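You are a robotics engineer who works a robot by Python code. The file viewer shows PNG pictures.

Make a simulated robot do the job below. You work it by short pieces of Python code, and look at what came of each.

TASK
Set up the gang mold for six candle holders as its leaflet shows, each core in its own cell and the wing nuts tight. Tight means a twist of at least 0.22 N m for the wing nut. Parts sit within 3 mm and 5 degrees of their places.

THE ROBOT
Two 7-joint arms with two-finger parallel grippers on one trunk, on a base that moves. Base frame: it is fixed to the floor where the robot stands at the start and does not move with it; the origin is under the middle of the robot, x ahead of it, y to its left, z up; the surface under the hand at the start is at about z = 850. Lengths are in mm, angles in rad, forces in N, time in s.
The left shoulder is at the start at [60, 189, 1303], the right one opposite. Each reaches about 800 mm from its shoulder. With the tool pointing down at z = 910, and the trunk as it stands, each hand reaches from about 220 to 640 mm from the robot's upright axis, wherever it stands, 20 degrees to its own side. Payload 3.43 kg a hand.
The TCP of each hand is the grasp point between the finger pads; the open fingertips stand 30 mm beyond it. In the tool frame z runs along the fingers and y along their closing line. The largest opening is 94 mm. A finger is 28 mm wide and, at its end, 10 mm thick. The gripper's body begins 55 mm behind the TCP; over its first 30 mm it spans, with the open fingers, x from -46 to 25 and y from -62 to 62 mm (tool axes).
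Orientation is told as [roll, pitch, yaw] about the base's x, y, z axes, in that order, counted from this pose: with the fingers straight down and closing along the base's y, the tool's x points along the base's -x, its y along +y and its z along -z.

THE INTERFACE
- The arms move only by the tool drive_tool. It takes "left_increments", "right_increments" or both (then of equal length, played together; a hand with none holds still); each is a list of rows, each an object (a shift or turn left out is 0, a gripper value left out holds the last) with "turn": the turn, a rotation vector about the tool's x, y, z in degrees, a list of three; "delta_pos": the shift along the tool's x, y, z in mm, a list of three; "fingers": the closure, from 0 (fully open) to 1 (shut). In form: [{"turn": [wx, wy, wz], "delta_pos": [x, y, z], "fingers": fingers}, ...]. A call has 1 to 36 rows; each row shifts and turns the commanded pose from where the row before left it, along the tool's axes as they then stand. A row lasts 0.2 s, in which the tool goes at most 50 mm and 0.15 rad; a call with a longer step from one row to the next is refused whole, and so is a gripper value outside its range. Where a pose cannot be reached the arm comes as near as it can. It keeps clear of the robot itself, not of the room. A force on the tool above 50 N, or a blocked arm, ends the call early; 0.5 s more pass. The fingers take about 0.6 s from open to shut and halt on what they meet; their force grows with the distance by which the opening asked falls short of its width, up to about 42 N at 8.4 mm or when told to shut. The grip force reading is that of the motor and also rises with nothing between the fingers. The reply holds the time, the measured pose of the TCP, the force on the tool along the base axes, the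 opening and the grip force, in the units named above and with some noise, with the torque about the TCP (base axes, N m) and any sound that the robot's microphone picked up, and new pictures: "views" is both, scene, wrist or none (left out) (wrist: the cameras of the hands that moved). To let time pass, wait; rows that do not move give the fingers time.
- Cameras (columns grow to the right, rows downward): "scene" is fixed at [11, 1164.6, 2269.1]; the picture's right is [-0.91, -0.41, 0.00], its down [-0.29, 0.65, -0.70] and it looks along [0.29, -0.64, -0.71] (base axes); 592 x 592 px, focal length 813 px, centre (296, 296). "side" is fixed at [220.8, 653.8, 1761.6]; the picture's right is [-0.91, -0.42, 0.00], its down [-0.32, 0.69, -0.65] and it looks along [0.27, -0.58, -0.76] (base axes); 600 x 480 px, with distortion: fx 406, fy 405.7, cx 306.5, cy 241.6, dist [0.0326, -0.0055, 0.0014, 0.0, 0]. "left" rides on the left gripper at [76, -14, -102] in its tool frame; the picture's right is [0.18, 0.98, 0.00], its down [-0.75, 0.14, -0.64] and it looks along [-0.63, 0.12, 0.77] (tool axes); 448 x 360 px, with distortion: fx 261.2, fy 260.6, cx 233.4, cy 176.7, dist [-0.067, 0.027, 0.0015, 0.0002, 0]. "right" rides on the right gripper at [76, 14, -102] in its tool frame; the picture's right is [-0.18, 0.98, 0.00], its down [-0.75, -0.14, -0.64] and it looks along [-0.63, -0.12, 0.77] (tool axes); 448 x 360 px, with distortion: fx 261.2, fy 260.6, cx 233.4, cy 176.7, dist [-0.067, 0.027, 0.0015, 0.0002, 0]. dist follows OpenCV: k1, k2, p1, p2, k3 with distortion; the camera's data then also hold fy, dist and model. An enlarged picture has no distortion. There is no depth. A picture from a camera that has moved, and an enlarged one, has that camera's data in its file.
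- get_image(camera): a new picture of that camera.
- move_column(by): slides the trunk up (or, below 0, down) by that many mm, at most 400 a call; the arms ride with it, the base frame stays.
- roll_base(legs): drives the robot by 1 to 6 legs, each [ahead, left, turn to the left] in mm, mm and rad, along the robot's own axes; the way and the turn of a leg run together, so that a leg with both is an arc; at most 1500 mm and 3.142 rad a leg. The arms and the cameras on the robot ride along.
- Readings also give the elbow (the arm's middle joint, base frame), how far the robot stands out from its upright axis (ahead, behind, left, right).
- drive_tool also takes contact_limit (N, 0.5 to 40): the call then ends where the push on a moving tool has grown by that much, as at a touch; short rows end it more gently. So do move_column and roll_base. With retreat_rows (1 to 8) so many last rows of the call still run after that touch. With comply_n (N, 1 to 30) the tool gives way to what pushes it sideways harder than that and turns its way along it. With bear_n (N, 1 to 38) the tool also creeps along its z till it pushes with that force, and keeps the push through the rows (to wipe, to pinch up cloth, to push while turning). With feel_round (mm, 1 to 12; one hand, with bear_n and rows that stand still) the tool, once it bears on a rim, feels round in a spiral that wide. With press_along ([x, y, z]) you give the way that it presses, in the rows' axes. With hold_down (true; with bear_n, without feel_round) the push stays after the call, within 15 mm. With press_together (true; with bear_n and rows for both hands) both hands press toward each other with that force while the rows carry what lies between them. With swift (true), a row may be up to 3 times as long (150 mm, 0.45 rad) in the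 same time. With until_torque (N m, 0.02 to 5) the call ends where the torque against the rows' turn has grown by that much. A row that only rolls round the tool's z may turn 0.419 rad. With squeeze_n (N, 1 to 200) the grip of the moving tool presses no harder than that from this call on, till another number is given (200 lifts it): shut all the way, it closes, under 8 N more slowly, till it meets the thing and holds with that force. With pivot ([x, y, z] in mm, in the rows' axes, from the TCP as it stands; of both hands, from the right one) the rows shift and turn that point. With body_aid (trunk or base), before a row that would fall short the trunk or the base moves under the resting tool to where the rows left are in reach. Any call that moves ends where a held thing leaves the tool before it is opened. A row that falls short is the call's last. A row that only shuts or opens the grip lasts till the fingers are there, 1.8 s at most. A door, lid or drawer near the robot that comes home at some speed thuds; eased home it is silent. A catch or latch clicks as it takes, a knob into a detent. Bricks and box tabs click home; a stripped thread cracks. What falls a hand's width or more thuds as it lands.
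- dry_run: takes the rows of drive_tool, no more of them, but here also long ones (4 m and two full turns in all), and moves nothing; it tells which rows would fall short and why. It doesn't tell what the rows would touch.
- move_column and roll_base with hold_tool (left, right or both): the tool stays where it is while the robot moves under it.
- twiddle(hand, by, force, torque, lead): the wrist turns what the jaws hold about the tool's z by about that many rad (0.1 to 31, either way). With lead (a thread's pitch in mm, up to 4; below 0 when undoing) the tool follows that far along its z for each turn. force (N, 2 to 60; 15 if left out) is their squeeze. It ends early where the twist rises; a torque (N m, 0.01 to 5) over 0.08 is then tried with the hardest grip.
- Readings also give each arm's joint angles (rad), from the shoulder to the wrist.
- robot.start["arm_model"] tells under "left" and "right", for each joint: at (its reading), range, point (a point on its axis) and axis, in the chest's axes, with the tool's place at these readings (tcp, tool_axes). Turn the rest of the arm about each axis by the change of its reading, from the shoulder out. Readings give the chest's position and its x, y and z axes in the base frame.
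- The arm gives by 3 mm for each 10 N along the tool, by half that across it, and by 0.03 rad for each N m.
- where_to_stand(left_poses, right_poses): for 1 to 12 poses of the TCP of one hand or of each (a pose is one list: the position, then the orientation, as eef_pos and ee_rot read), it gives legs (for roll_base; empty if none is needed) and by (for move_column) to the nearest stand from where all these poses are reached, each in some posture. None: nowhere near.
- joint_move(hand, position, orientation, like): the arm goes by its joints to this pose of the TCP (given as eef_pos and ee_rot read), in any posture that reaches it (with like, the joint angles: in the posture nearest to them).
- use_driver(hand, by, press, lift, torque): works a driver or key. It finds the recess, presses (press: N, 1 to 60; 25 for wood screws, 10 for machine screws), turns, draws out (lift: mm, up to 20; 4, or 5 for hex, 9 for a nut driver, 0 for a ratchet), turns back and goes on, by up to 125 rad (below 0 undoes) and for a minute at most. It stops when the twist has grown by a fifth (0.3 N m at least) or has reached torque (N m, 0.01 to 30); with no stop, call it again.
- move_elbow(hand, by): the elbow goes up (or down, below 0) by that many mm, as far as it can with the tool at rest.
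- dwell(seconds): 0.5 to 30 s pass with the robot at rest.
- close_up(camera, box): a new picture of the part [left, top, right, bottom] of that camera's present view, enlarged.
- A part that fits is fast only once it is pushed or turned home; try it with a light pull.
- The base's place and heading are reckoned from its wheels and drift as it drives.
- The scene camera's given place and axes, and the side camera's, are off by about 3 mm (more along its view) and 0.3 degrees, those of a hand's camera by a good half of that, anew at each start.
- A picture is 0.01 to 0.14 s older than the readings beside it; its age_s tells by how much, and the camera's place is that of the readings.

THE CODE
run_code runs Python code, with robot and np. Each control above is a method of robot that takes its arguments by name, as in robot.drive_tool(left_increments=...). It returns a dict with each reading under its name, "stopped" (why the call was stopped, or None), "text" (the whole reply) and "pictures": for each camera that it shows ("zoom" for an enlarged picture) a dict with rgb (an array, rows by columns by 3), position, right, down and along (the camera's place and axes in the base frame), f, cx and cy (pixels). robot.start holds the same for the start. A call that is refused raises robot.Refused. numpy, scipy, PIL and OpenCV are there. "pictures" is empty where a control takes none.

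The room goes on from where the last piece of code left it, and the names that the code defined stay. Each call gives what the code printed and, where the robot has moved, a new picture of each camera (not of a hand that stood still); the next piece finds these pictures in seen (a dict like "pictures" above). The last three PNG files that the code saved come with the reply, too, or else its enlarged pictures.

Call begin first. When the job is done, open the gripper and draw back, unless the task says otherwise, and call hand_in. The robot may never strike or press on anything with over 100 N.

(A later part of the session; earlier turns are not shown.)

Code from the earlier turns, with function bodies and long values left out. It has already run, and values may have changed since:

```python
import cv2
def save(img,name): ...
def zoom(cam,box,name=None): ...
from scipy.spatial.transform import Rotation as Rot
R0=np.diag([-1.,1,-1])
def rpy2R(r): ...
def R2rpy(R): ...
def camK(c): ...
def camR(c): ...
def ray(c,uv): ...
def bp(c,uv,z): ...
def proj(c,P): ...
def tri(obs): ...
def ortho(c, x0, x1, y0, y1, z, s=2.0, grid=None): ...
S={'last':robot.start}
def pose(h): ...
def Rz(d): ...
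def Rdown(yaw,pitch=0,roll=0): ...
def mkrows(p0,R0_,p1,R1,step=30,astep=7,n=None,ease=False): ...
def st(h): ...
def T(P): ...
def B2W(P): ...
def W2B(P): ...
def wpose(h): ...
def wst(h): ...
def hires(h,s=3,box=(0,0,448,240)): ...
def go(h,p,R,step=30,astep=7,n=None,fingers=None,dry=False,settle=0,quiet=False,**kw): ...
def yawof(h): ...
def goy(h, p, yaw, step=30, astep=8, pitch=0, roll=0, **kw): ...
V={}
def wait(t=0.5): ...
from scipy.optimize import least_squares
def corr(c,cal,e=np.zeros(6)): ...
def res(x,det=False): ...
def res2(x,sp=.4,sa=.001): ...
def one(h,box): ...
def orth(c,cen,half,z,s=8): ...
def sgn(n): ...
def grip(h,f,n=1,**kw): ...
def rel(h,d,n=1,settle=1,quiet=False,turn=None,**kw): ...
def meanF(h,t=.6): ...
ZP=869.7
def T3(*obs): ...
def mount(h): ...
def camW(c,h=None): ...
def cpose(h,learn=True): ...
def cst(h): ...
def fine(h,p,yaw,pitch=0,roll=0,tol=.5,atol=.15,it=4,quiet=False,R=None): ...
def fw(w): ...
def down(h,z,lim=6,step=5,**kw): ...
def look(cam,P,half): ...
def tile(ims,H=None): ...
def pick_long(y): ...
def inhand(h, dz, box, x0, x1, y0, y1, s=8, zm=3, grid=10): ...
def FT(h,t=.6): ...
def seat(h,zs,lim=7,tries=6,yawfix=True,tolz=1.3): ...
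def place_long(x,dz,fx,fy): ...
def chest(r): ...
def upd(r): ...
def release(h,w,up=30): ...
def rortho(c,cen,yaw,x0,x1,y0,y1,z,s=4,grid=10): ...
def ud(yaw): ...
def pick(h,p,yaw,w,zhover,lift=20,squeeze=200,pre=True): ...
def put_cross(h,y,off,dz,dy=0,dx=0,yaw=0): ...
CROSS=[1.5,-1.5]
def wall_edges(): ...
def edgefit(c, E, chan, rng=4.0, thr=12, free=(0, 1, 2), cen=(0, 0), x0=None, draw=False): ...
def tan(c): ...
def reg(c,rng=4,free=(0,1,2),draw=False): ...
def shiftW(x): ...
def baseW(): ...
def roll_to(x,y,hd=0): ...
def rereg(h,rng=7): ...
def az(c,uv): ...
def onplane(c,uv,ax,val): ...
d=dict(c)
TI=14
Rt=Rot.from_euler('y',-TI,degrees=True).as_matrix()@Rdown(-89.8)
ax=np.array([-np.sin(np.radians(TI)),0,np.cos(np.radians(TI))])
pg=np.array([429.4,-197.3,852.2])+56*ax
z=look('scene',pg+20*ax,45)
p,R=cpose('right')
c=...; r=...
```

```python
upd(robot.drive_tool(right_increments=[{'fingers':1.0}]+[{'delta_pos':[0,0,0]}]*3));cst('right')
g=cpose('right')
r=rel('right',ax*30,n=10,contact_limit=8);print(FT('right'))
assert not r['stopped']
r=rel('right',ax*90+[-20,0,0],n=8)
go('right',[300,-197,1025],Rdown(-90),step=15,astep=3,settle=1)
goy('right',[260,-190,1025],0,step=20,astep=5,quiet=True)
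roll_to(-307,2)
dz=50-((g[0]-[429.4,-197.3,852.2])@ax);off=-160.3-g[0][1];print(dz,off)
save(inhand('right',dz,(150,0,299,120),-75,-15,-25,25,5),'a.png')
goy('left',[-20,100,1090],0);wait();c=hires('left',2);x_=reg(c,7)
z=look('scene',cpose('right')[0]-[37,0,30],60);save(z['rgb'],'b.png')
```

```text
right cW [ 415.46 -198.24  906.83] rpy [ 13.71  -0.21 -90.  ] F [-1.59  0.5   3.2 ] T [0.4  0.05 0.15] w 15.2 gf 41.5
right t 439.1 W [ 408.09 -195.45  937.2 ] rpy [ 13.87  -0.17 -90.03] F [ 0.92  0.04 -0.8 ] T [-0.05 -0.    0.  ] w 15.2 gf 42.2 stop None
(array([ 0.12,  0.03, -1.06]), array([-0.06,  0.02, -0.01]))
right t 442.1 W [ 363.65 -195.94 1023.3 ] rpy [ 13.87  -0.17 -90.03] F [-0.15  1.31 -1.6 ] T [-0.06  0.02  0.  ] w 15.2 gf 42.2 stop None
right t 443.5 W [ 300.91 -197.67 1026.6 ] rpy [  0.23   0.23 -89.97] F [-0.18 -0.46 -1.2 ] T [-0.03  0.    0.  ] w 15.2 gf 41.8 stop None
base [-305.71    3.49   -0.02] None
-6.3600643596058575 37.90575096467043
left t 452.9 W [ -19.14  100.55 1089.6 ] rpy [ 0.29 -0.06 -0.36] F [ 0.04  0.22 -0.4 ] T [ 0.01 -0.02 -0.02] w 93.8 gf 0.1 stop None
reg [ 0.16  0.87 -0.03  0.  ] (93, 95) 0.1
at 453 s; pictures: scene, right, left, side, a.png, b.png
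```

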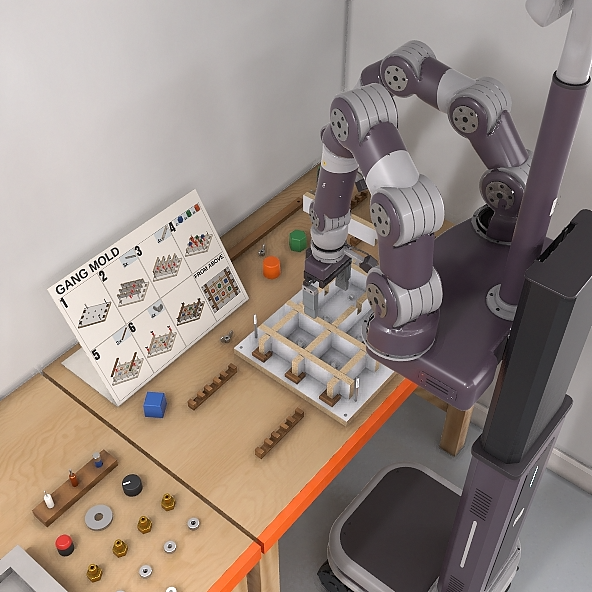

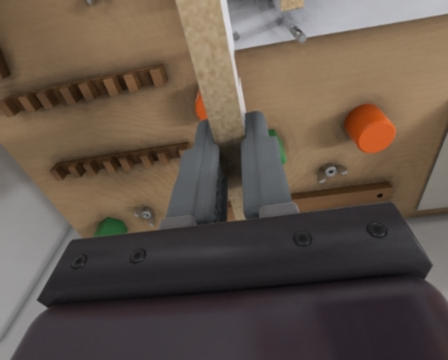

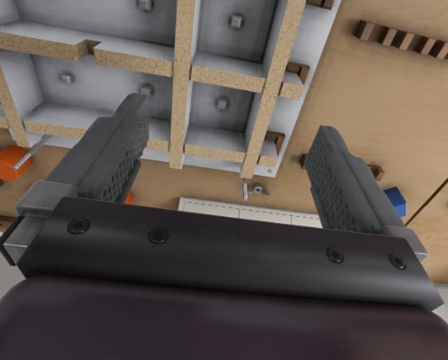

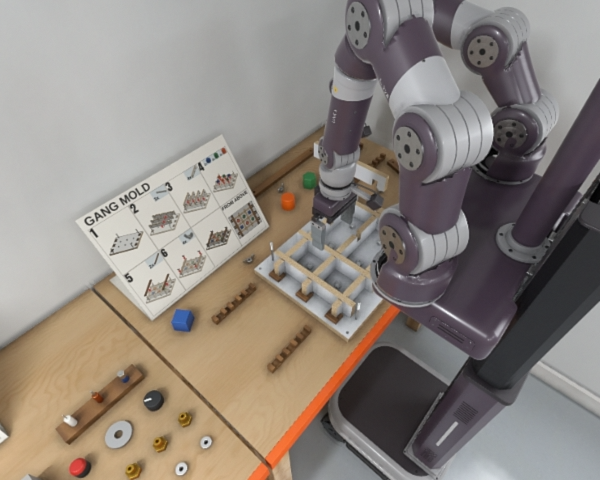

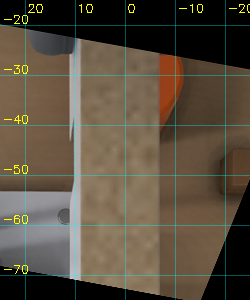

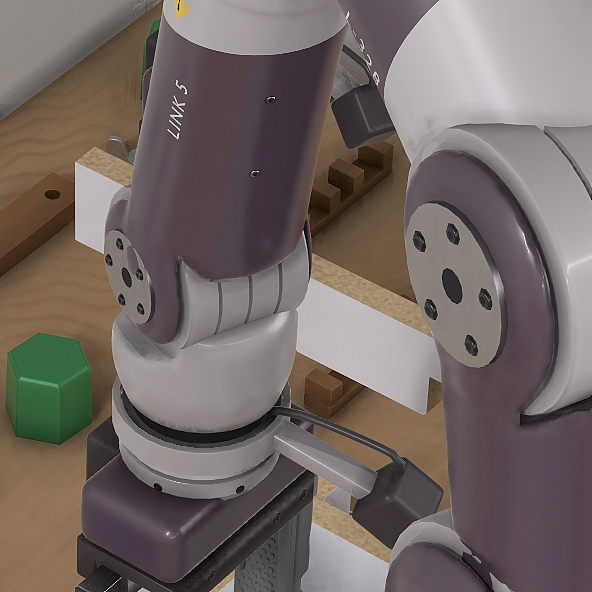

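```python
shiftW(x_*.7)
goy('left',[-10,380,1100],0,quiet=True)
goy('right',[off,-47.7,1035],0,step=20,quiet=True)
def put_cross(h,y,off,dz,dy=0,dx=0,yaw=0):
    zs=ZP+50-dz
    fine(h,[off+dx,y+dy,zs+100],yaw,it=1,quiet=True)
    r=down(h,zs+58);assert not r['stopped']
    fine(h,[off+dx,y+dy,zs+56],yaw,atol=.2)
    ok=seat(h,zs,lim=7,tries=9)
    if ok:
        down(h,zs-4,lim=12,step=1);cst(h);print(FT(h))
    return ok
print(put_cross('right',-47.7,off,dz,dy=-.6,dx=.6))
a=look('scene',[0,-47,900],60);save(a['rgb'],'b.png')
```

```text
right cW [ 38.13 -47.53 981.98] rpy [ 0.02 -0.1   0.  ] F [ 0.19  0.05 -1.4 ] T [ 0.04 -0.05  0.02] w 15.2 gf 42.1
STOP stopped in row 22 (right hand): the forc
0 p [ 37.92 -48.03 948.49] rpy [ 0.02  0.19 -0.05] dF [-1.45  2.9   0.55] dT [0.1  0.09 0.16]
STOP stopped in row 27 (right hand): the forc
1 p [ 37.77 -47.45 926.05] rpy [-0.01 -0.13 -0.13] dF [-2.39  0.25  0.44] dT [-0.    0.04 -0.17]
right cW [ 37.74 -47.66 925.94] rpy [-0.04 -0.13  0.08] F [-2.96  3.24  8.  ] T [ 0.04  0.29 -0.15] w 15.2 gf 41.7
(array([-3.86,  1.31,  7.85]), array([-0.01,  0.04, -0.14]))
True
at 481 s; pictures: scene, right, left, side, b.png
```

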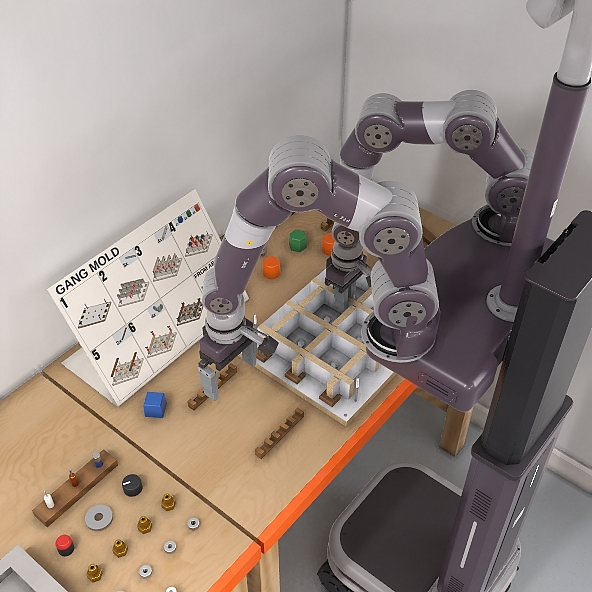

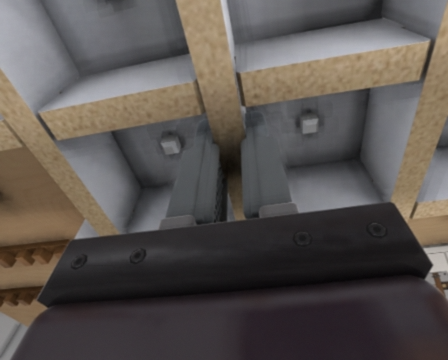

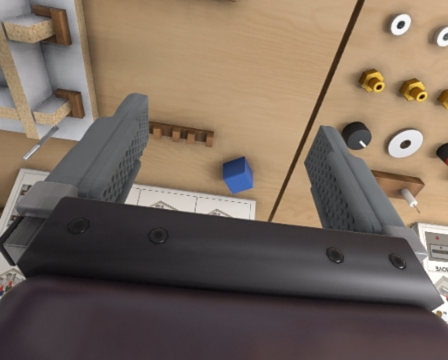

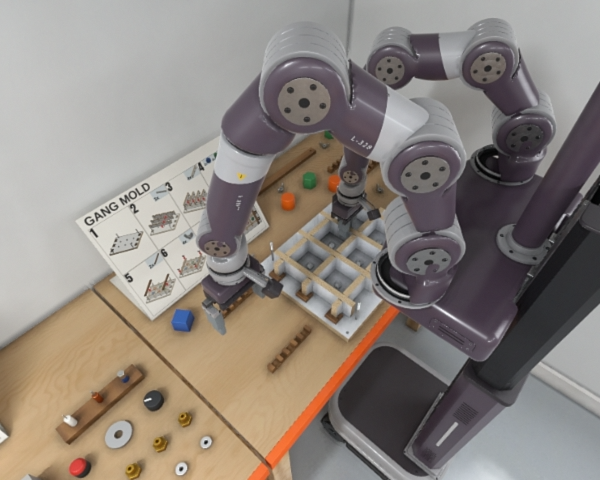

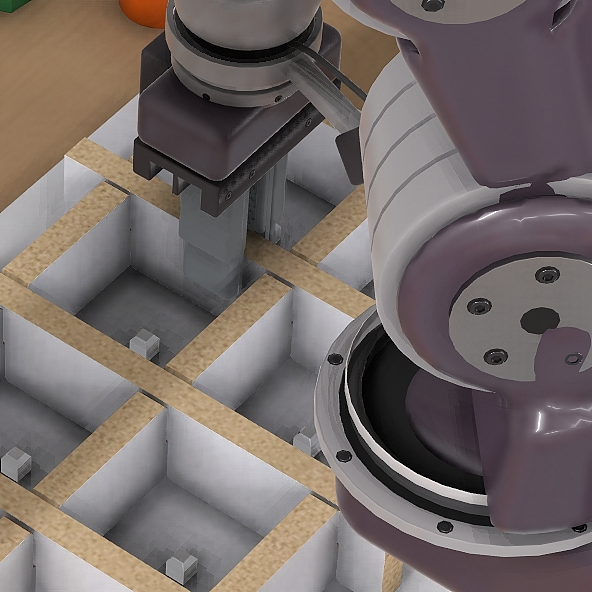

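```python
release('right',27,up=60);CROSS.append(-.5)
goy('right',[0,-40,1090],0,fingers=0,quiet=True);wait();c=hires('right',2);x_=reg(c);reg(c,free=(0,1,2,3));shiftW(x_*.5)
goy('right',[200,-150,1040],0,quiet=True);wait();c=hires('right');V['R12']=c
goy('right',[230,-20,1040],-90,quiet=True);wait();c=hires('right');V['R13']=c
save(np.vstack([V['R12']['rgb'][:560,300:1392],V['R13']['rgb'][:560,300:1392]]),'a.png')
```

```text
right t 486.0 W [ 37.65 -47.38 982.6 ] rpy [0.   0.06 0.12] F [-0.23 -0.68 -0.5 ] T [0.01 0.   0.02] w 27.0 gf 0.0 stop None
reg [1.36 1.39 0.13 0.  ] (99, 152) 0.19
reg [0.87 1.21 0.08 1.15] (99, 154) 0.2
at 494 s; pictures: scene, right, side, a.png
```

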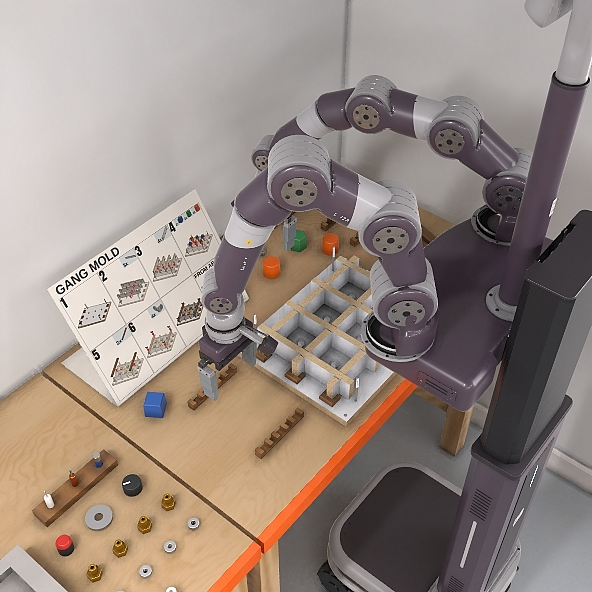

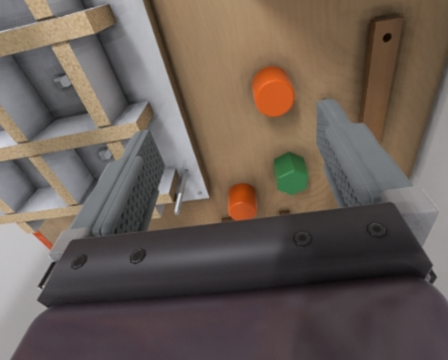

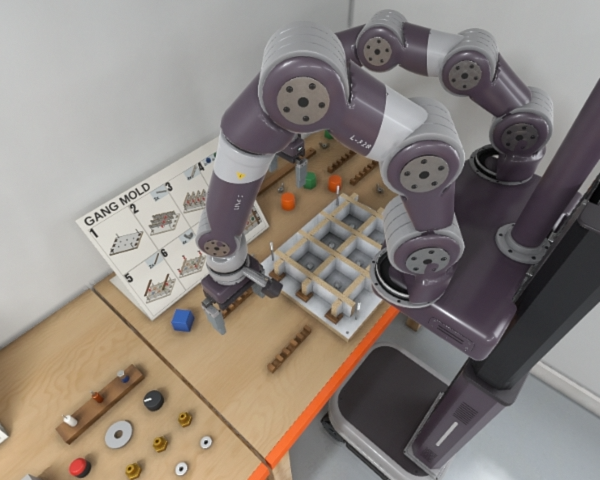

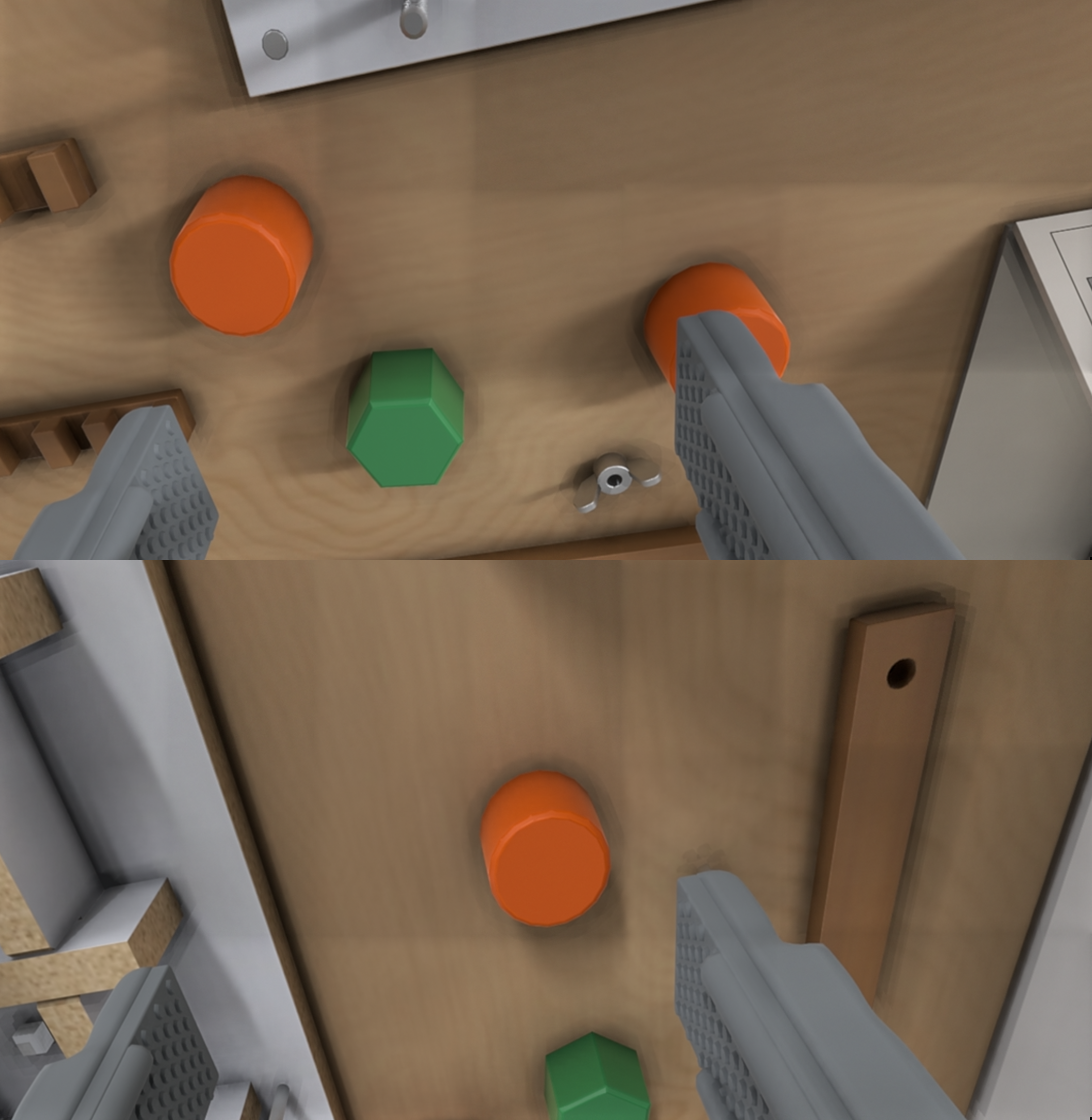

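```python
ZTAB=850.3
def cmask(c,col):
    f=cv2.GaussianBlur(c['rgb'],(0,0),.7).astype(np.float32);R_,G_,B_=f[...,0],f[...,1],f[...,2];s=R_+G_+B_+1
    if col=='o': return (R_-G_*1.75>0)&(R_>50)&(B_/s<.13)
    if col=='g': return (G_/s>.42)&(G_>R_*1.15)
    if col=='b': return (B_/s>.46)
def cpts(c,col,P):
    m=cmask(c,col).astype(np.uint8);m=cv2.morphologyEx(m,cv2.MORPH_OPEN,np.ones((3,3)))
    cs,_=cv2.findContours(m,cv2.RETR_EXTERNAL,cv2.CHAIN_APPROX_NONE);uv=proj(c,P)
    cs=[k for k in cs if len(k)>60];k=max(cs,key=lambda k:cv2.pointPolygonTest(k,tuple(map(float,uv)),True)).reshape(-1,2).astype(float)
    H,Wd=m.shape;return k[(k[:,0]>2)&(k[:,1]>2)&(k[:,0]<Wd-4)&(k[:,1]<H-3)]
NS={'o':32,'g':6,'b':4}
def cverts(col,x,y,yaw,ab,at,h,z0=ZTAB):
    n=NS[col];a=np.radians(yaw)+(np.arange(n)+.5)*2*np.pi/n;k=1/np.cos(np.pi/n)
    return np.vstack([np.c_[x+r*k*np.cos(a),y+r*k*np.sin(a),np.full(n,z)] for r,z in ((ab,z0),(at,z0+h-1.2),(at-1.2,z0+h))])
def hulld(c,Vt,pts):
    uv=proj(c,Vt);hh=uv[cv2.convexHull(uv.astype(np.float32),returnPoints=False).ravel()]
    e=np.roll(hh,-1,0)-hh;n=np.c_[e[:,1],-e[:,0]];n/=np.linalg.norm(n,axis=1)[:,None]+1e-9
    if ((hh.mean(0)-hh)*n).sum(1).mean()>0:n=-n
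    return (pts@n.T-(hh*n).sum(1)).max(1)+.5
DIM={}
def cfit(cs,col,x,y,yaw=0,dims=False,z0=ZTAB):
    pts=[cpts(c,col,[x,y,z0+30]) for c in cs];best=None
    d0=DIM.get(col,(22,19.5,47))
    for y0 in ([0] if col=='o' else yaw+np.arange(0,360/NS[col],15)):
        f=lambda q:np.concatenate([hulld(c,cverts(col,*q[:3],*(q[3:] if dims else d0),z0),p) for c,p in zip(cs,pts)])
        s=least_squares(f,np.r_[x,y,y0,d0] if dims else np.r_[x,y,y0],loss='soft_l1',diff_step=None)
        s=least_squares(f,s.x,loss='cauchy',f_scale=.7)
        if best is None or s.cost<best.cost:best=s
    q=best.x.copy();per=360/NS[col];q[2]=(q[2]+per/2)%per-per/2
    print(col,q,'med',np.round(np.median(np.abs(best.fun)),2));return q
q=cfit([V['R12'],V['R13'],V['R11'],V['R8']],'o',265,-54,dims=True);DIM['o']=tuple(q[3:])
cfit([V['R12']],'o',205,-210);cfit([V['R13']],'o',265,-54)
q=cfit([V['R12'],V['R13'],V['R10'],V['R8']],'g',275,-168,dims=True);DIM['g']=tuple(q[3:])
cfit([V['R12']],'g',275,-168);cfit([V['R10']],'g',400,-430)
q=cfit([V['R1'],V['R5']],'b',-120,-285,dims=True);DIM['b']=tuple(q[3:])
cfit([V['L7']],'b',185,430)
```

```text
o [267.04 -54.25   2.69  18.83  19.78  40.39] med 3.97
o [ 204.52 -217.47    2.51] med 0.88
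o [266.86 -54.24  -2.6 ] med 0.67
g [ 280.13 -172.99   -5.88   19.48   19.29   39.82] med 0.73
g [ 277.19 -174.91   -6.09] med 0.38
g [ 397.65 -435.63   27.2 ] med 0.4
b [-123.97 -295.67  -41.84   13.59   18.32   39.6 ] med 1.47
b [178.33 421.34  34.77] med 5.26
at 494 s; pictures: none, as the robot has not moved
```

```python
def over(c,col,q,d=None,z0=ZTAB,half=110):
    im=c['rgb'].copy();Vt=cverts(col,*q[:3],*(d if d is not None else DIM[col]),z0);uv=proj(c,Vt)
    cv2.polylines(im,[np.round(uv[cv2.convexHull(uv.astype(np.float32),returnPoints=False).ravel()]*16).astype(np.int32)],True,(255,255,255),1,cv2.LINE_AA,4)
    cv2.polylines(im,[np.round(uv[2*NS[col]:]*16).astype(np.int32)],True,(0,255,255),1,cv2.LINE_AA,4)
    for p in cpts(c,col,[q[0],q[1],z0+30])[::5]: im[int(p[1]),int(p[0])]=(0,0,0)
    m=uv.mean(0).astype(int);im=np.pad(im,((half,half),(half,half),(0,0)));return im[m[1]:m[1]+2*half,m[0]:m[0]+2*half]
DIM={};ims=[]
for v,col,xx,yy in (('R12','o',205,-210),('R13','o',265,-54),('R11','o',265,-54),('R12','g',275,-168),('R10','g',400,-430),('R1','b',-120,-290),('R5','b',-120,-290),('L7','b',180,425)):
    q=cfit([V[v]],col,xx,yy,dims=True);ims.append(over(V[v],col,q,q[3:]))
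save(np.vstack([np.hstack(ims[:4]),np.hstack(ims[4:])]),'a.png')
```

```text
o [ 202.03 -214.99   -3.25   17.32   19.39   47.59] med 0.47
o [266.39 -51.48  -2.65  18.22  19.28  46.75] med 0.48
o [280.19 -41.69   2.13   2.44  16.46  83.45] med 0.94
g [ 277.49 -174.94   -6.24   19.7    19.03   39.8 ] med 0.37
g [ 398.47 -437.13   28.02   21.     18.9    38.98] med 0.3
b [-123.84 -296.81  -41.79   19.26   18.12   38.77] med 0.4
b [-132.26 -314.5   -41.93   19.69   20.3     4.28] med 0.28
b [182.88 419.27  31.48  16.33 -11.63  46.24] med 0.64
at 494 s; pictures: a.png
```

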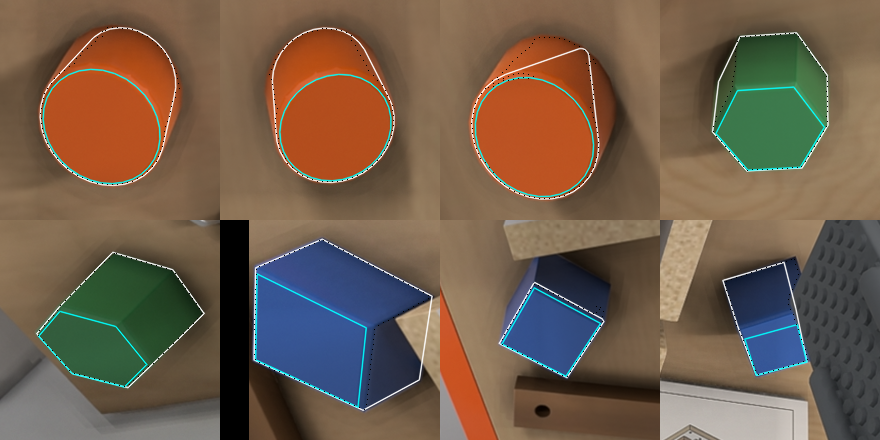

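```python
def cmask(c,col):
    hsv=cv2.cvtColor(cv2.GaussianBlur(c['rgb'],(0,0),.7).astype(np.float32)/255,cv2.COLOR_RGB2HSV);H_,S_,V_=hsv[...,0],hsv[...,1],hsv[...,2]
    if col=='o': return ((H_<24)|(H_>350))&(S_>.62)
    if col=='g': return (H_>68)&(H_<170)&(S_>.25)
    if col=='b': return (H_>205)&(H_<290)&(S_>.24)
DIM={};ims=[]
for v,col,xx,yy in (('R12','o',205,-210),('R13','o',265,-54),('R11','o',265,-54),('R12','g',275,-168),('R10','g',400,-430),('R1','b',-120,-290),('R5','b',-120,-290),('L7','b',180,425)):
    q=cfit([V[v]],col,xx,yy,dims=True);ims.append(over(V[v],col,q,q[3:]))
save(np.vstack([np.hstack(ims[:4]),np.hstack(ims[4:])]),'a.png')
```

```text
o [ 204.98 -217.97   -3.38   21.67   20.56   38.68] med 0.31
o [266.66 -54.22   4.83  21.29  20.26  40.74] med 0.33
o [266.33 -54.65   5.11  21.72  20.48  38.32] med 0.31
g [ 277.75 -175.1    -6.49   20.44   19.56   39.42] med 0.22
g [ 398.37 -436.84   27.62   21.15   19.49   39.49] med 0.24
b [-123.9  -296.58  -42.06   19.45   18.41   39.31] med 0.34
b [-123.77 -296.12  -42.09   19.25   18.33   39.46] med 0.32
b [183.14 419.64  32.13  17.21  13.55  46.89] med 0.58
at 494 s; pictures: a.png
```

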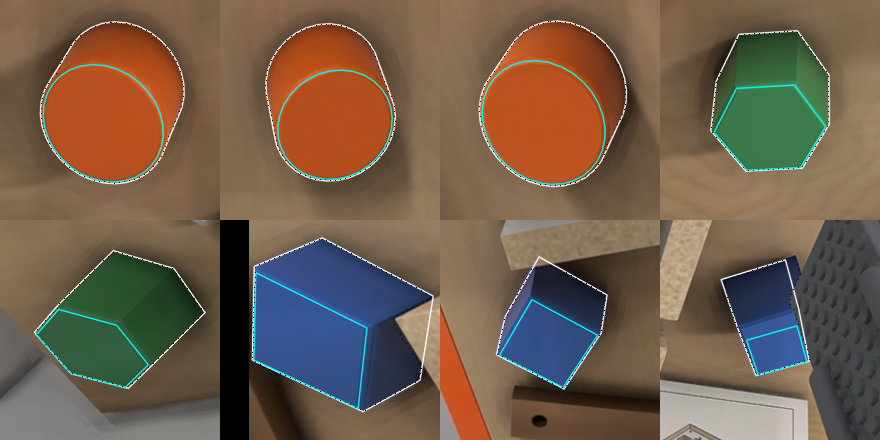

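```python
DIM={'o':(21.5,20.3,39.5),'g':(20.7,19.5,39.5),'b':(19.4,18.3,39.5)}
ZG=ZTAB+39.5+14
def pick_core(h,col,x,y,yaw,yawfit=None,w=62):
    goy(h,[x,y,975],yaw,fingers=0,quiet=True);wait()
    c=hires(h,3,(110,0,350,200));q=cfit([c],col,x,y)
    if col!='o':
        per=360/NS[col];yaw=yaw+((q[2]+90-yaw+per/2)%per-per/2)
    g=pick(h,[q[0],q[1],ZG],yaw,w,945)
    return g,q,yaw
g,q,yw=pick_core('right','o',266.5,-54.3,0)
goy('right',[200,-120,1020],0,quiet=True)
RH=Rot.from_euler('x',90,degrees=True).as_matrix()@Rdown(0)
go('right',[150,-130,1020],RH,astep=6,dry=True)
go('right',[150,-130,1020],Rot.from_euler('x',70,degrees=True).as_matrix()@Rdown(0),astep=6,dry=True)
goy('left',[150,20,1075],-90,dry=True)
```

```text
o [265.82 -55.1    5.5 ] med 0.47
right cW [267.09 -56.   903.14] rpy [ 0.21  0.33 -0.17] F [-0.44  0.09  0.7 ] T [ 0.02 -0.04 -0.01] w 40.6 gf 41.6
load (array([-0.02, -0.09, -0.33]), array([-0.02, -0.02, -0.  ])) 40.6
right hand would fall short: row 10, 11, 12, 13, 14, 15, 16 (row 10: joint 6 at its end (1 is at the shoulder); short by 3.0 mm and 0.087 rad; another posture of the arm reaches the last pose; with body_aid the robot looks for a place from which the rows are in reach)
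right hand would fall short: row 9, 10, 11, 12 (row 9: joint 6 at its end (1 is at the shoulder); short by 3.0 mm and 0.07 rad; another posture of the arm reaches the last pose; with body_aid the robot looks for a place from which the rows are in reach)
every row is in reach
at 509 s; pictures: scene, right, side, 1054_zoom.png, 1055_zoom.png, 1056_zoom.png
```

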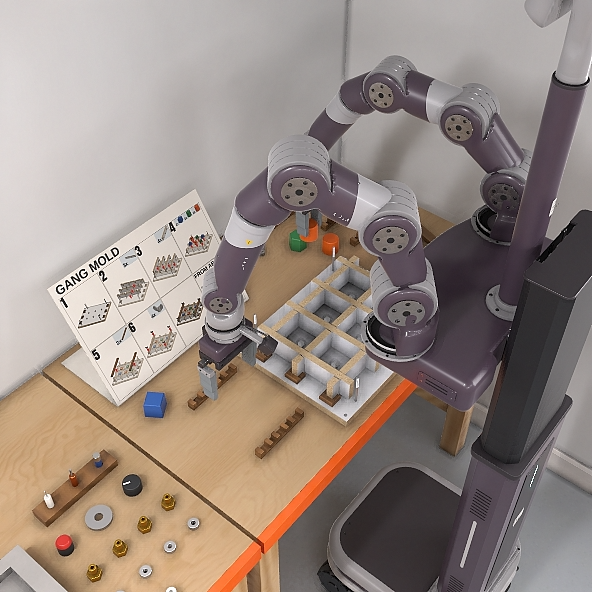

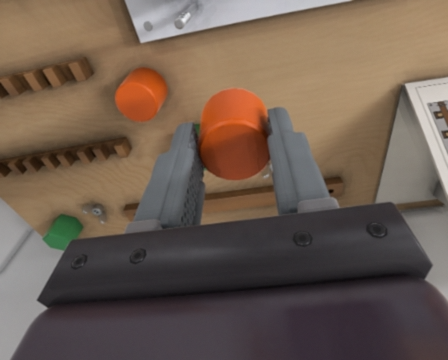

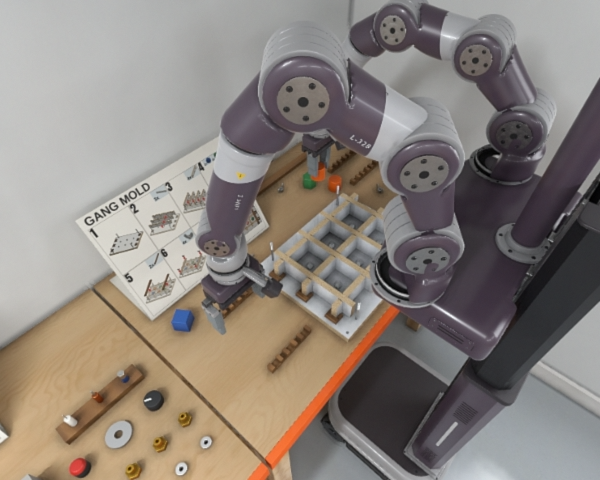

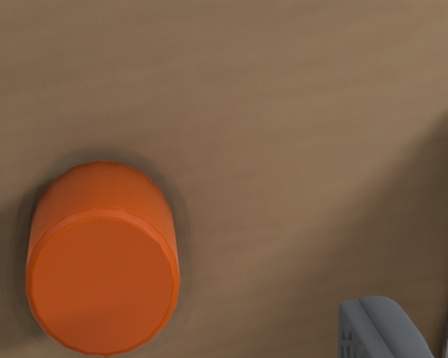

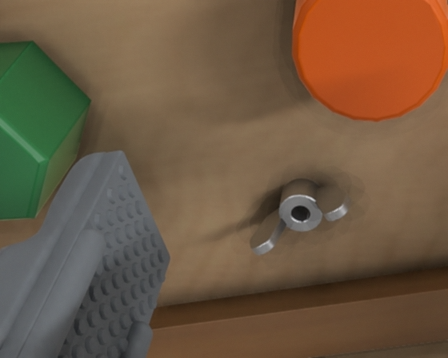

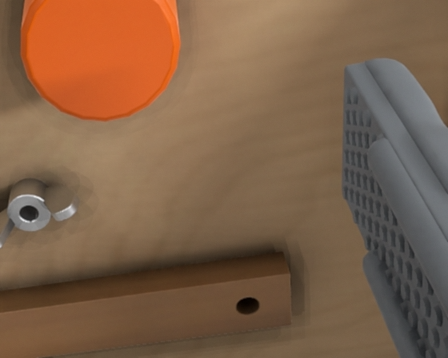

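```python
def blank(): save(np.zeros((8,8,3)),'z.png')
def Ry(d): return Rot.from_euler('y',d,degrees=True).as_matrix()
def path(h,wps,step=30,astep=7,dry=False,**kw):
    p0,Ra=wpose(h);rows=[]
    for p,R in wps:
        rows+=mkrows(p0,Ra,np.array(p,float),R,step,astep);p0,Ra=np.array(p,float),R
    rows+=[{'delta_pos':[0,0,0]}]
    while rows:
        tx=robot.dry_run(**{h+'_increments':rows[:36]})['text']
        if dry: print(len(rows),tx);return
        if 'every row is in reach' not in tx: raise RuntimeError(tx)
        r=upd(robot.drive_tool(**{h+'_increments':rows[:36]},**kw));rows=rows[36:]
        if r['stopped']: raise RuntimeError(r['stopped'])
    wst(h)
SHOW=[([130,-187,1050],Rdown(0)),([270,-187,1100],Ry(-85)@Rdown(0)),([170,-80,1060],Rz(62)@Ry(-90)@Rdown(0))]
goy('right',SHOW[0][0],0,quiet=True)
path('right',SHOW[1:],dry=True)
path('right',SHOW[1:])
print(S['last']['right_joint angles'])
goy('left',np.r_[np.array([170,-80])+135*ud(62)[:2],1095],-118,dry=True)
blank()
```

```text
23 every row is in reach
right t 515.1 W [ 168.8   -82.79 1060.  ] rpy [-170.34  -89.61 -127.72] F [ 0.29  1.22 -0.5 ] T [-0.02  0.   -0.02] w 40.3 gf 41.8 stop None
[0.225, 0.674, 1.347, 0.878, -1.314, -1.517, 0.23]
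every row is in reach
at 515 s; pictures: scene, right, side, z.png
```

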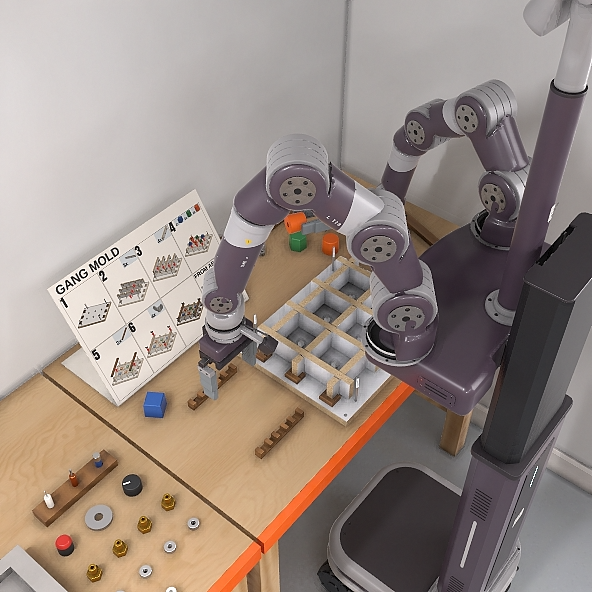

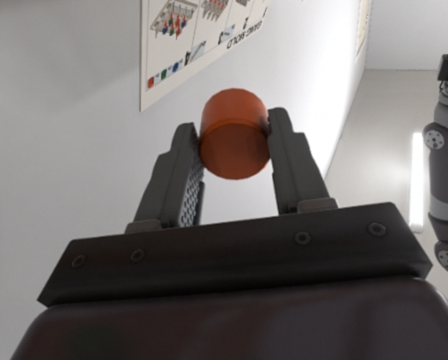

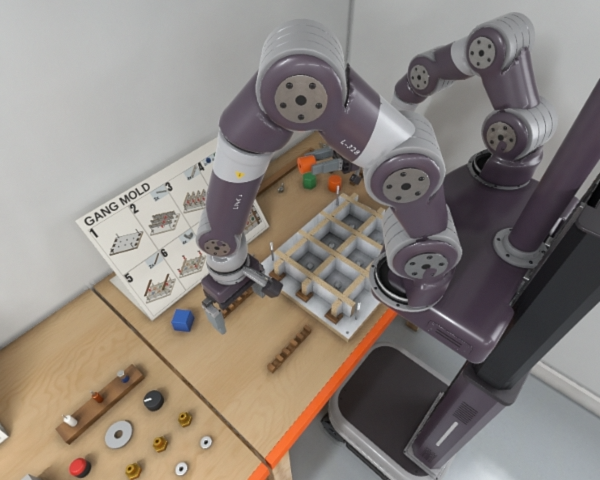

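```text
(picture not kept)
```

```python
SH2=([160,-70,1150],Rz(72)@Ry(-118)@Rdown(0))
path('right',[SH2]);wait()
p,R=cpose('right');z=look('scene',p+R[:,2]*53,22);z2=look('side',p+R[:,2]*53,22)
def face(c,p,R,d,half=28,s=8):
    # view of the plane d along the tool's z, drawn in the hand's own top view (x ahead, y left)
    M=R@R0.T;e=dict(c);e['position']=(c['position']-p)@M
    for k in ('right','down','along'): e[k]=c[k]@M
    return ortho(e,-half,half,-half,half,-d,s,10)
save(tile([z['rgb'],face(z,p,R,52.8)]),'a.png')
```

```text
right t 516.7 W [ 161.31  -68.55 1150.4 ] rpy [-179.97  -62.22 -107.78] F [-0.25  0.14 -0.7 ] T [-0.01 -0.01  0.01] w 40.3 gf 42.0 stop None
at 517 s; pictures: scene, right, side, a.png
```

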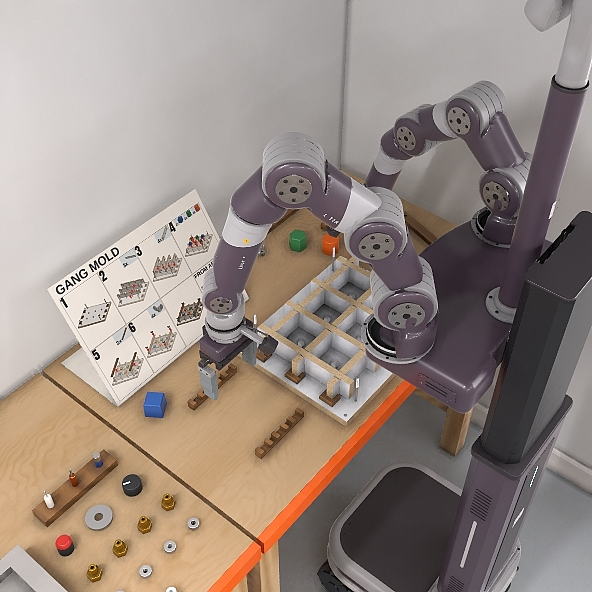

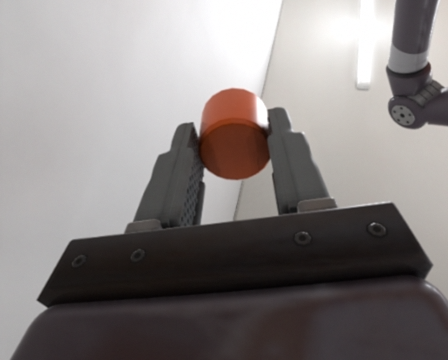

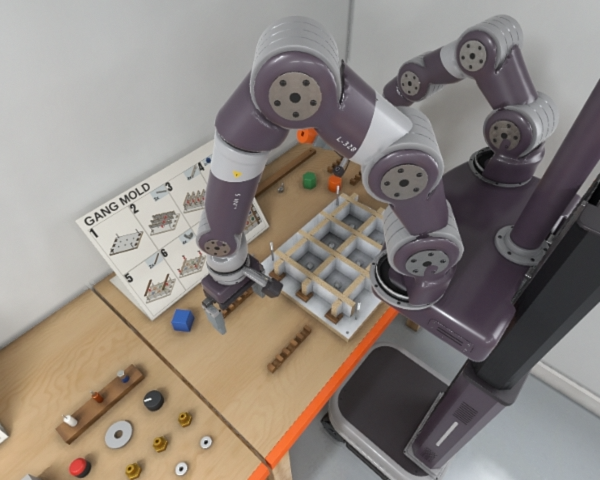

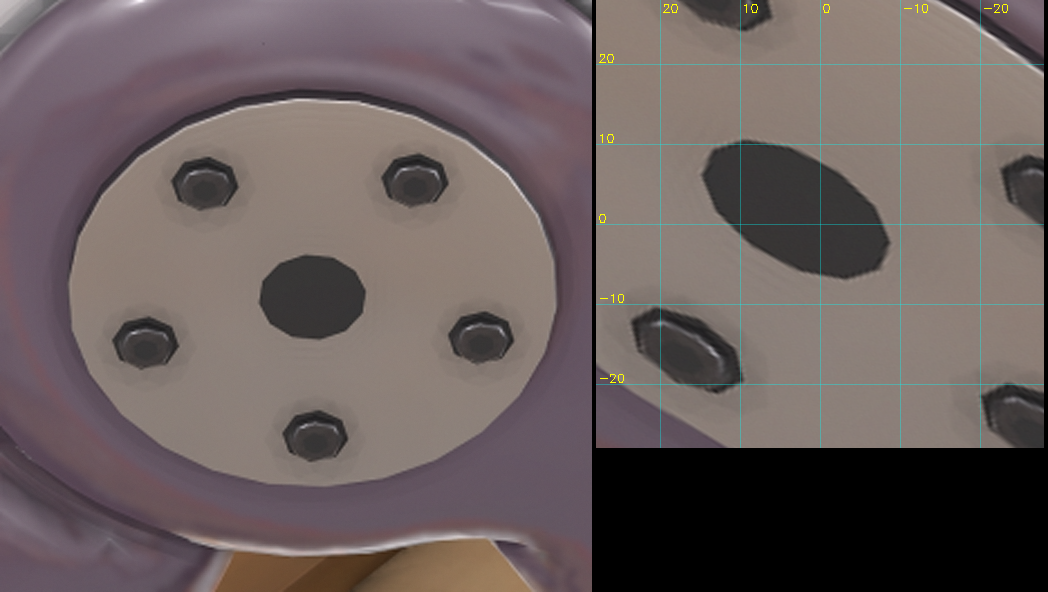

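```python
SHOW[2]=([130,-90,1085],Rz(66)@Ry(-98)@Rdown(0))
path('right',[SHOW[2]])
LOOKP=np.r_[np.array([130,-90])+135*ud(66)[:2],1125]
goy('left',[100,200,1125],-90,quiet=True);goy('left',LOOKP,-114,step=20);wait()
p,R=cpose('right');z=look('left',p+R[:,2]*53,60)
save(tile([z['rgb'],face(z,p,R,52.8)]),'a.png')
```

```text
right t 518.5 W [ 129.73  -90.39 1082.8 ] rpy [-179.74  -81.88 -114.42] F [-0.06  0.61 -0.4 ] T [-0.02  0.03 -0.01] w 40.3 gf 42.1 stop None
left t 524.9 W [ 183.34   31.3  1126.8 ] rpy [  -0.34    0.46 -113.85] F [-0.15 -0.97  0.5 ] T [ 0.02 -0.    0.02] w 93.8 gf 0.1 stop None
at 525 s; pictures: scene, right, left, side, a.png
```

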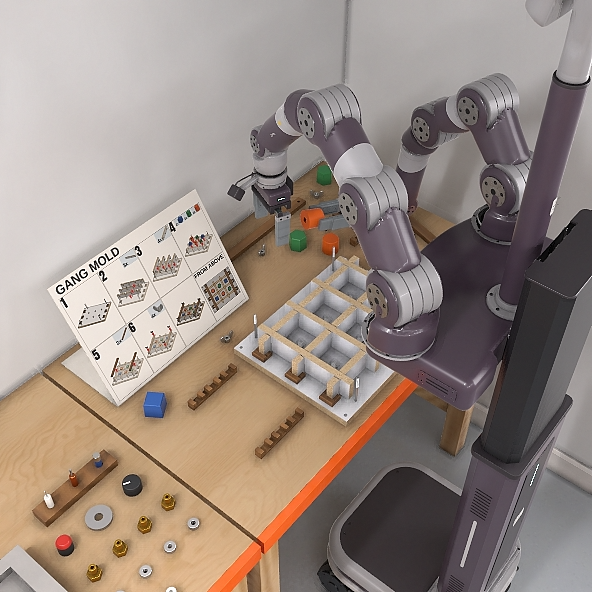

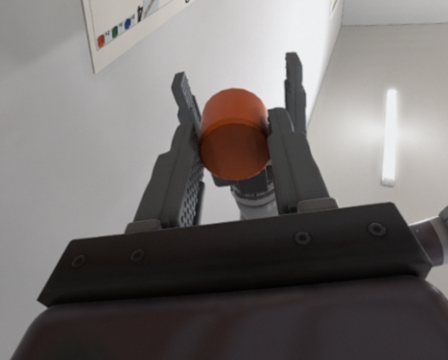

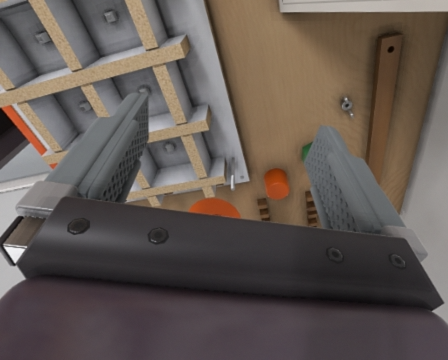

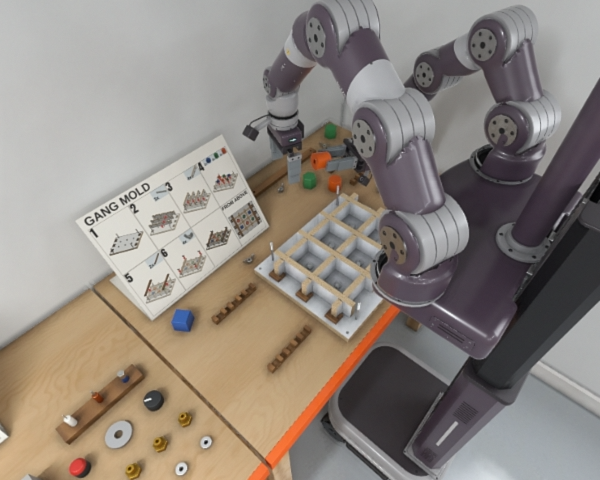

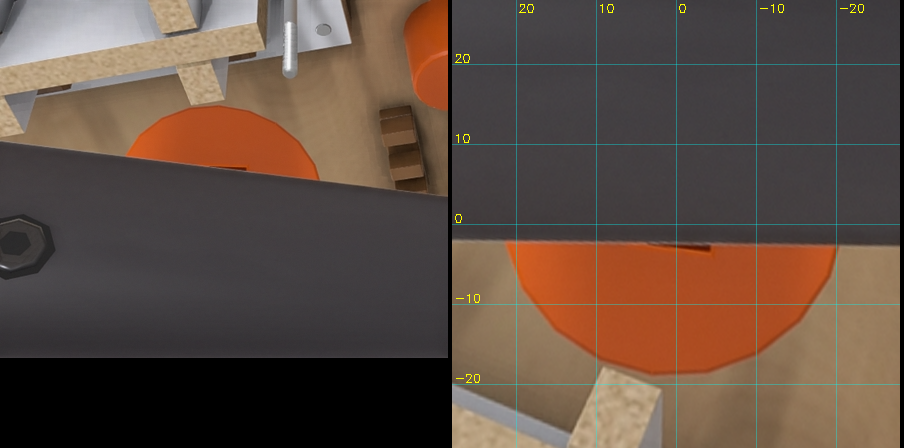

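```python
LOOKP=np.r_[np.array([130,-90])+125*ud(66)[:2],1155]
goy('left',LOOKP,-114,step=20);wait()
p,R=cpose('right');z=look('left',p+R[:,2]*53,50);z2=look('scene',p+R[:,2]*53,22)
save(tile([z['rgb'],face(z,p,R,52.8),face(z2,p,R,52.8)]),'a.png')
```

```text
left t 526.5 W [ 183.01   26.75 1155.6 ] rpy [  -0.06   -0.23 -113.79] F [0.1  0.03 0.  ] T [ 0.01 -0.01  0.03] w 93.8 gf 0.0 stop None
at 527 s; pictures: scene, left, side, a.png
```

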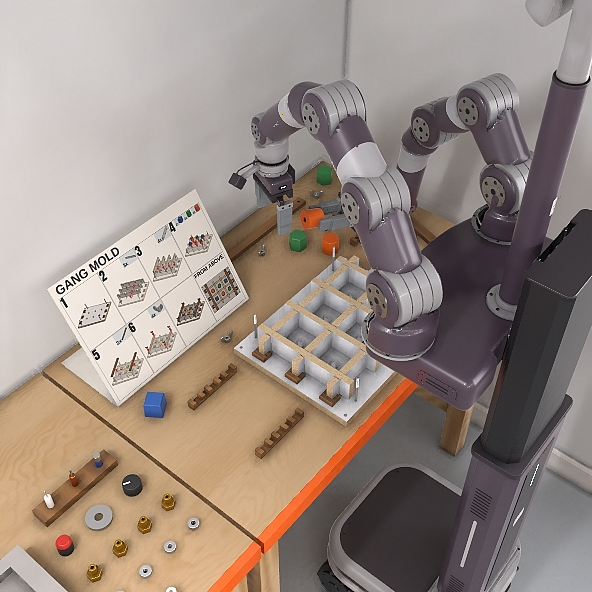

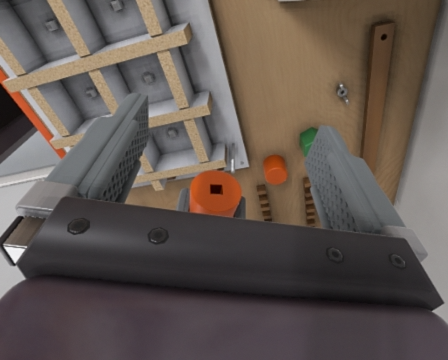

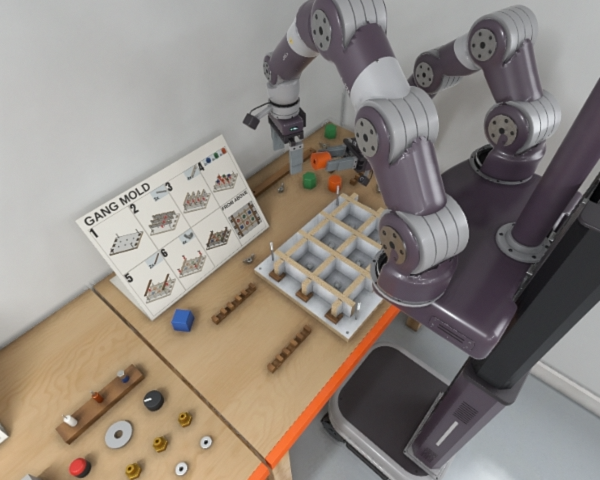

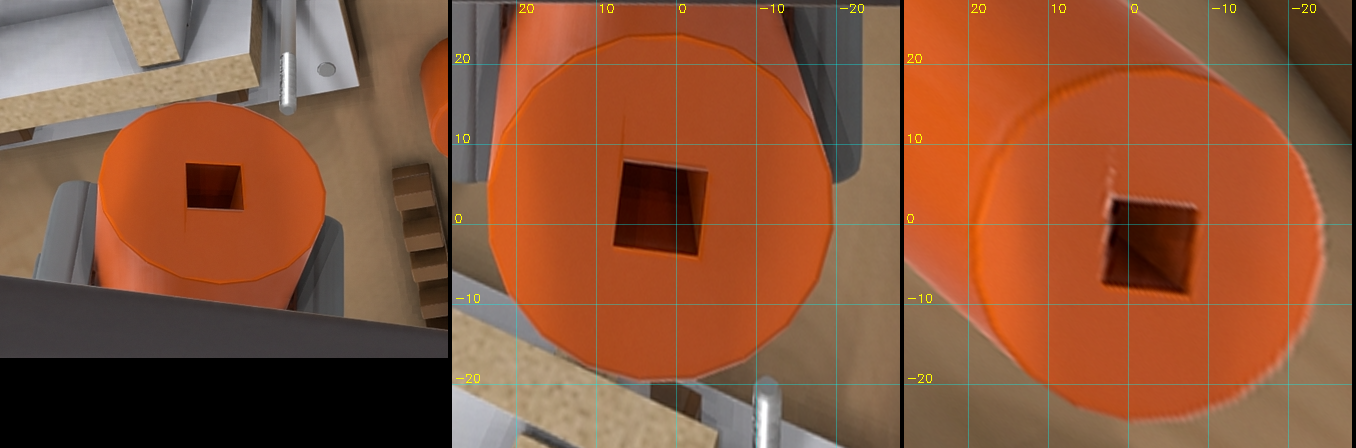

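```python
def unshow():
    goy('left',[120,220,1150],-70,quiet=True);goy('left',[-10,380,1100],0,quiet=True)
    path('right',[SHOW[1],SHOW[0]]);print(S['last']['right_joint angles'])
def handcam(c):
    p,R=c['ctool'];M=R@R0.T;d=dict(c);d['position']=(c['position']-p)@M
    for k in ('right','down','along'): d[k]=c[k]@M
    return d
def hover_core(h,col,cell,yaw,depth):
    zs=ZP+depth
    p,_=wpose(h)
    goy(h,[cell[0],cell[1],max(1015,min(p[2],1040))],yaw,quiet=True)
    r=down(h,zs+62,step=8);assert not r['stopped']
    fine(h,[cell[0],cell[1],zs+60],yaw,it=2,atol=.3,quiet=True);wait()
    c=hires(h,2,(0,0,448,220));V['t']=c
    xr=reg(c,free=(0,1,2));hc=handcam(c)
    q=cfit([hc],col,0,0,z0=-depth);save(over(hc,col,q,z0=-depth),'a.png')
    M=Rz(xr[2]);tgt=M@np.r_[cell,0]+[xr[0],xr[1],0]-Rz(yaw)@[q[0],q[1],0]
    print('target',tgt,'now',c['ctool'][0])
    return tgt,zs,q
unshow()
depth=g[0][2]-ZTAB
tgt,zs,q=hover_core('right','o',[47.7,95.4],6.7,depth)
```

```text
right t 537.1 W [ 127.23 -186.6  1051.2 ] rpy [-0.23  0.46  0.23] F [ 0.34  1.44 -0.7 ] T [0.01 0.   0.  ] w 40.3 gf 41.6 stop None
[-0.009, 0.379, 0.827, 1.461, -0.005, 0.48, 0.007]
reg [-0.38  0.37 -0.08  0.  ] (67, 73) 0.11
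o [1.15 1.63 1.55] med 4.7
target [46.5  93.95  0.  ] now [ 46.47  95.48 983.16]
at 544 s; pictures: scene, right, left, side, a.png
```

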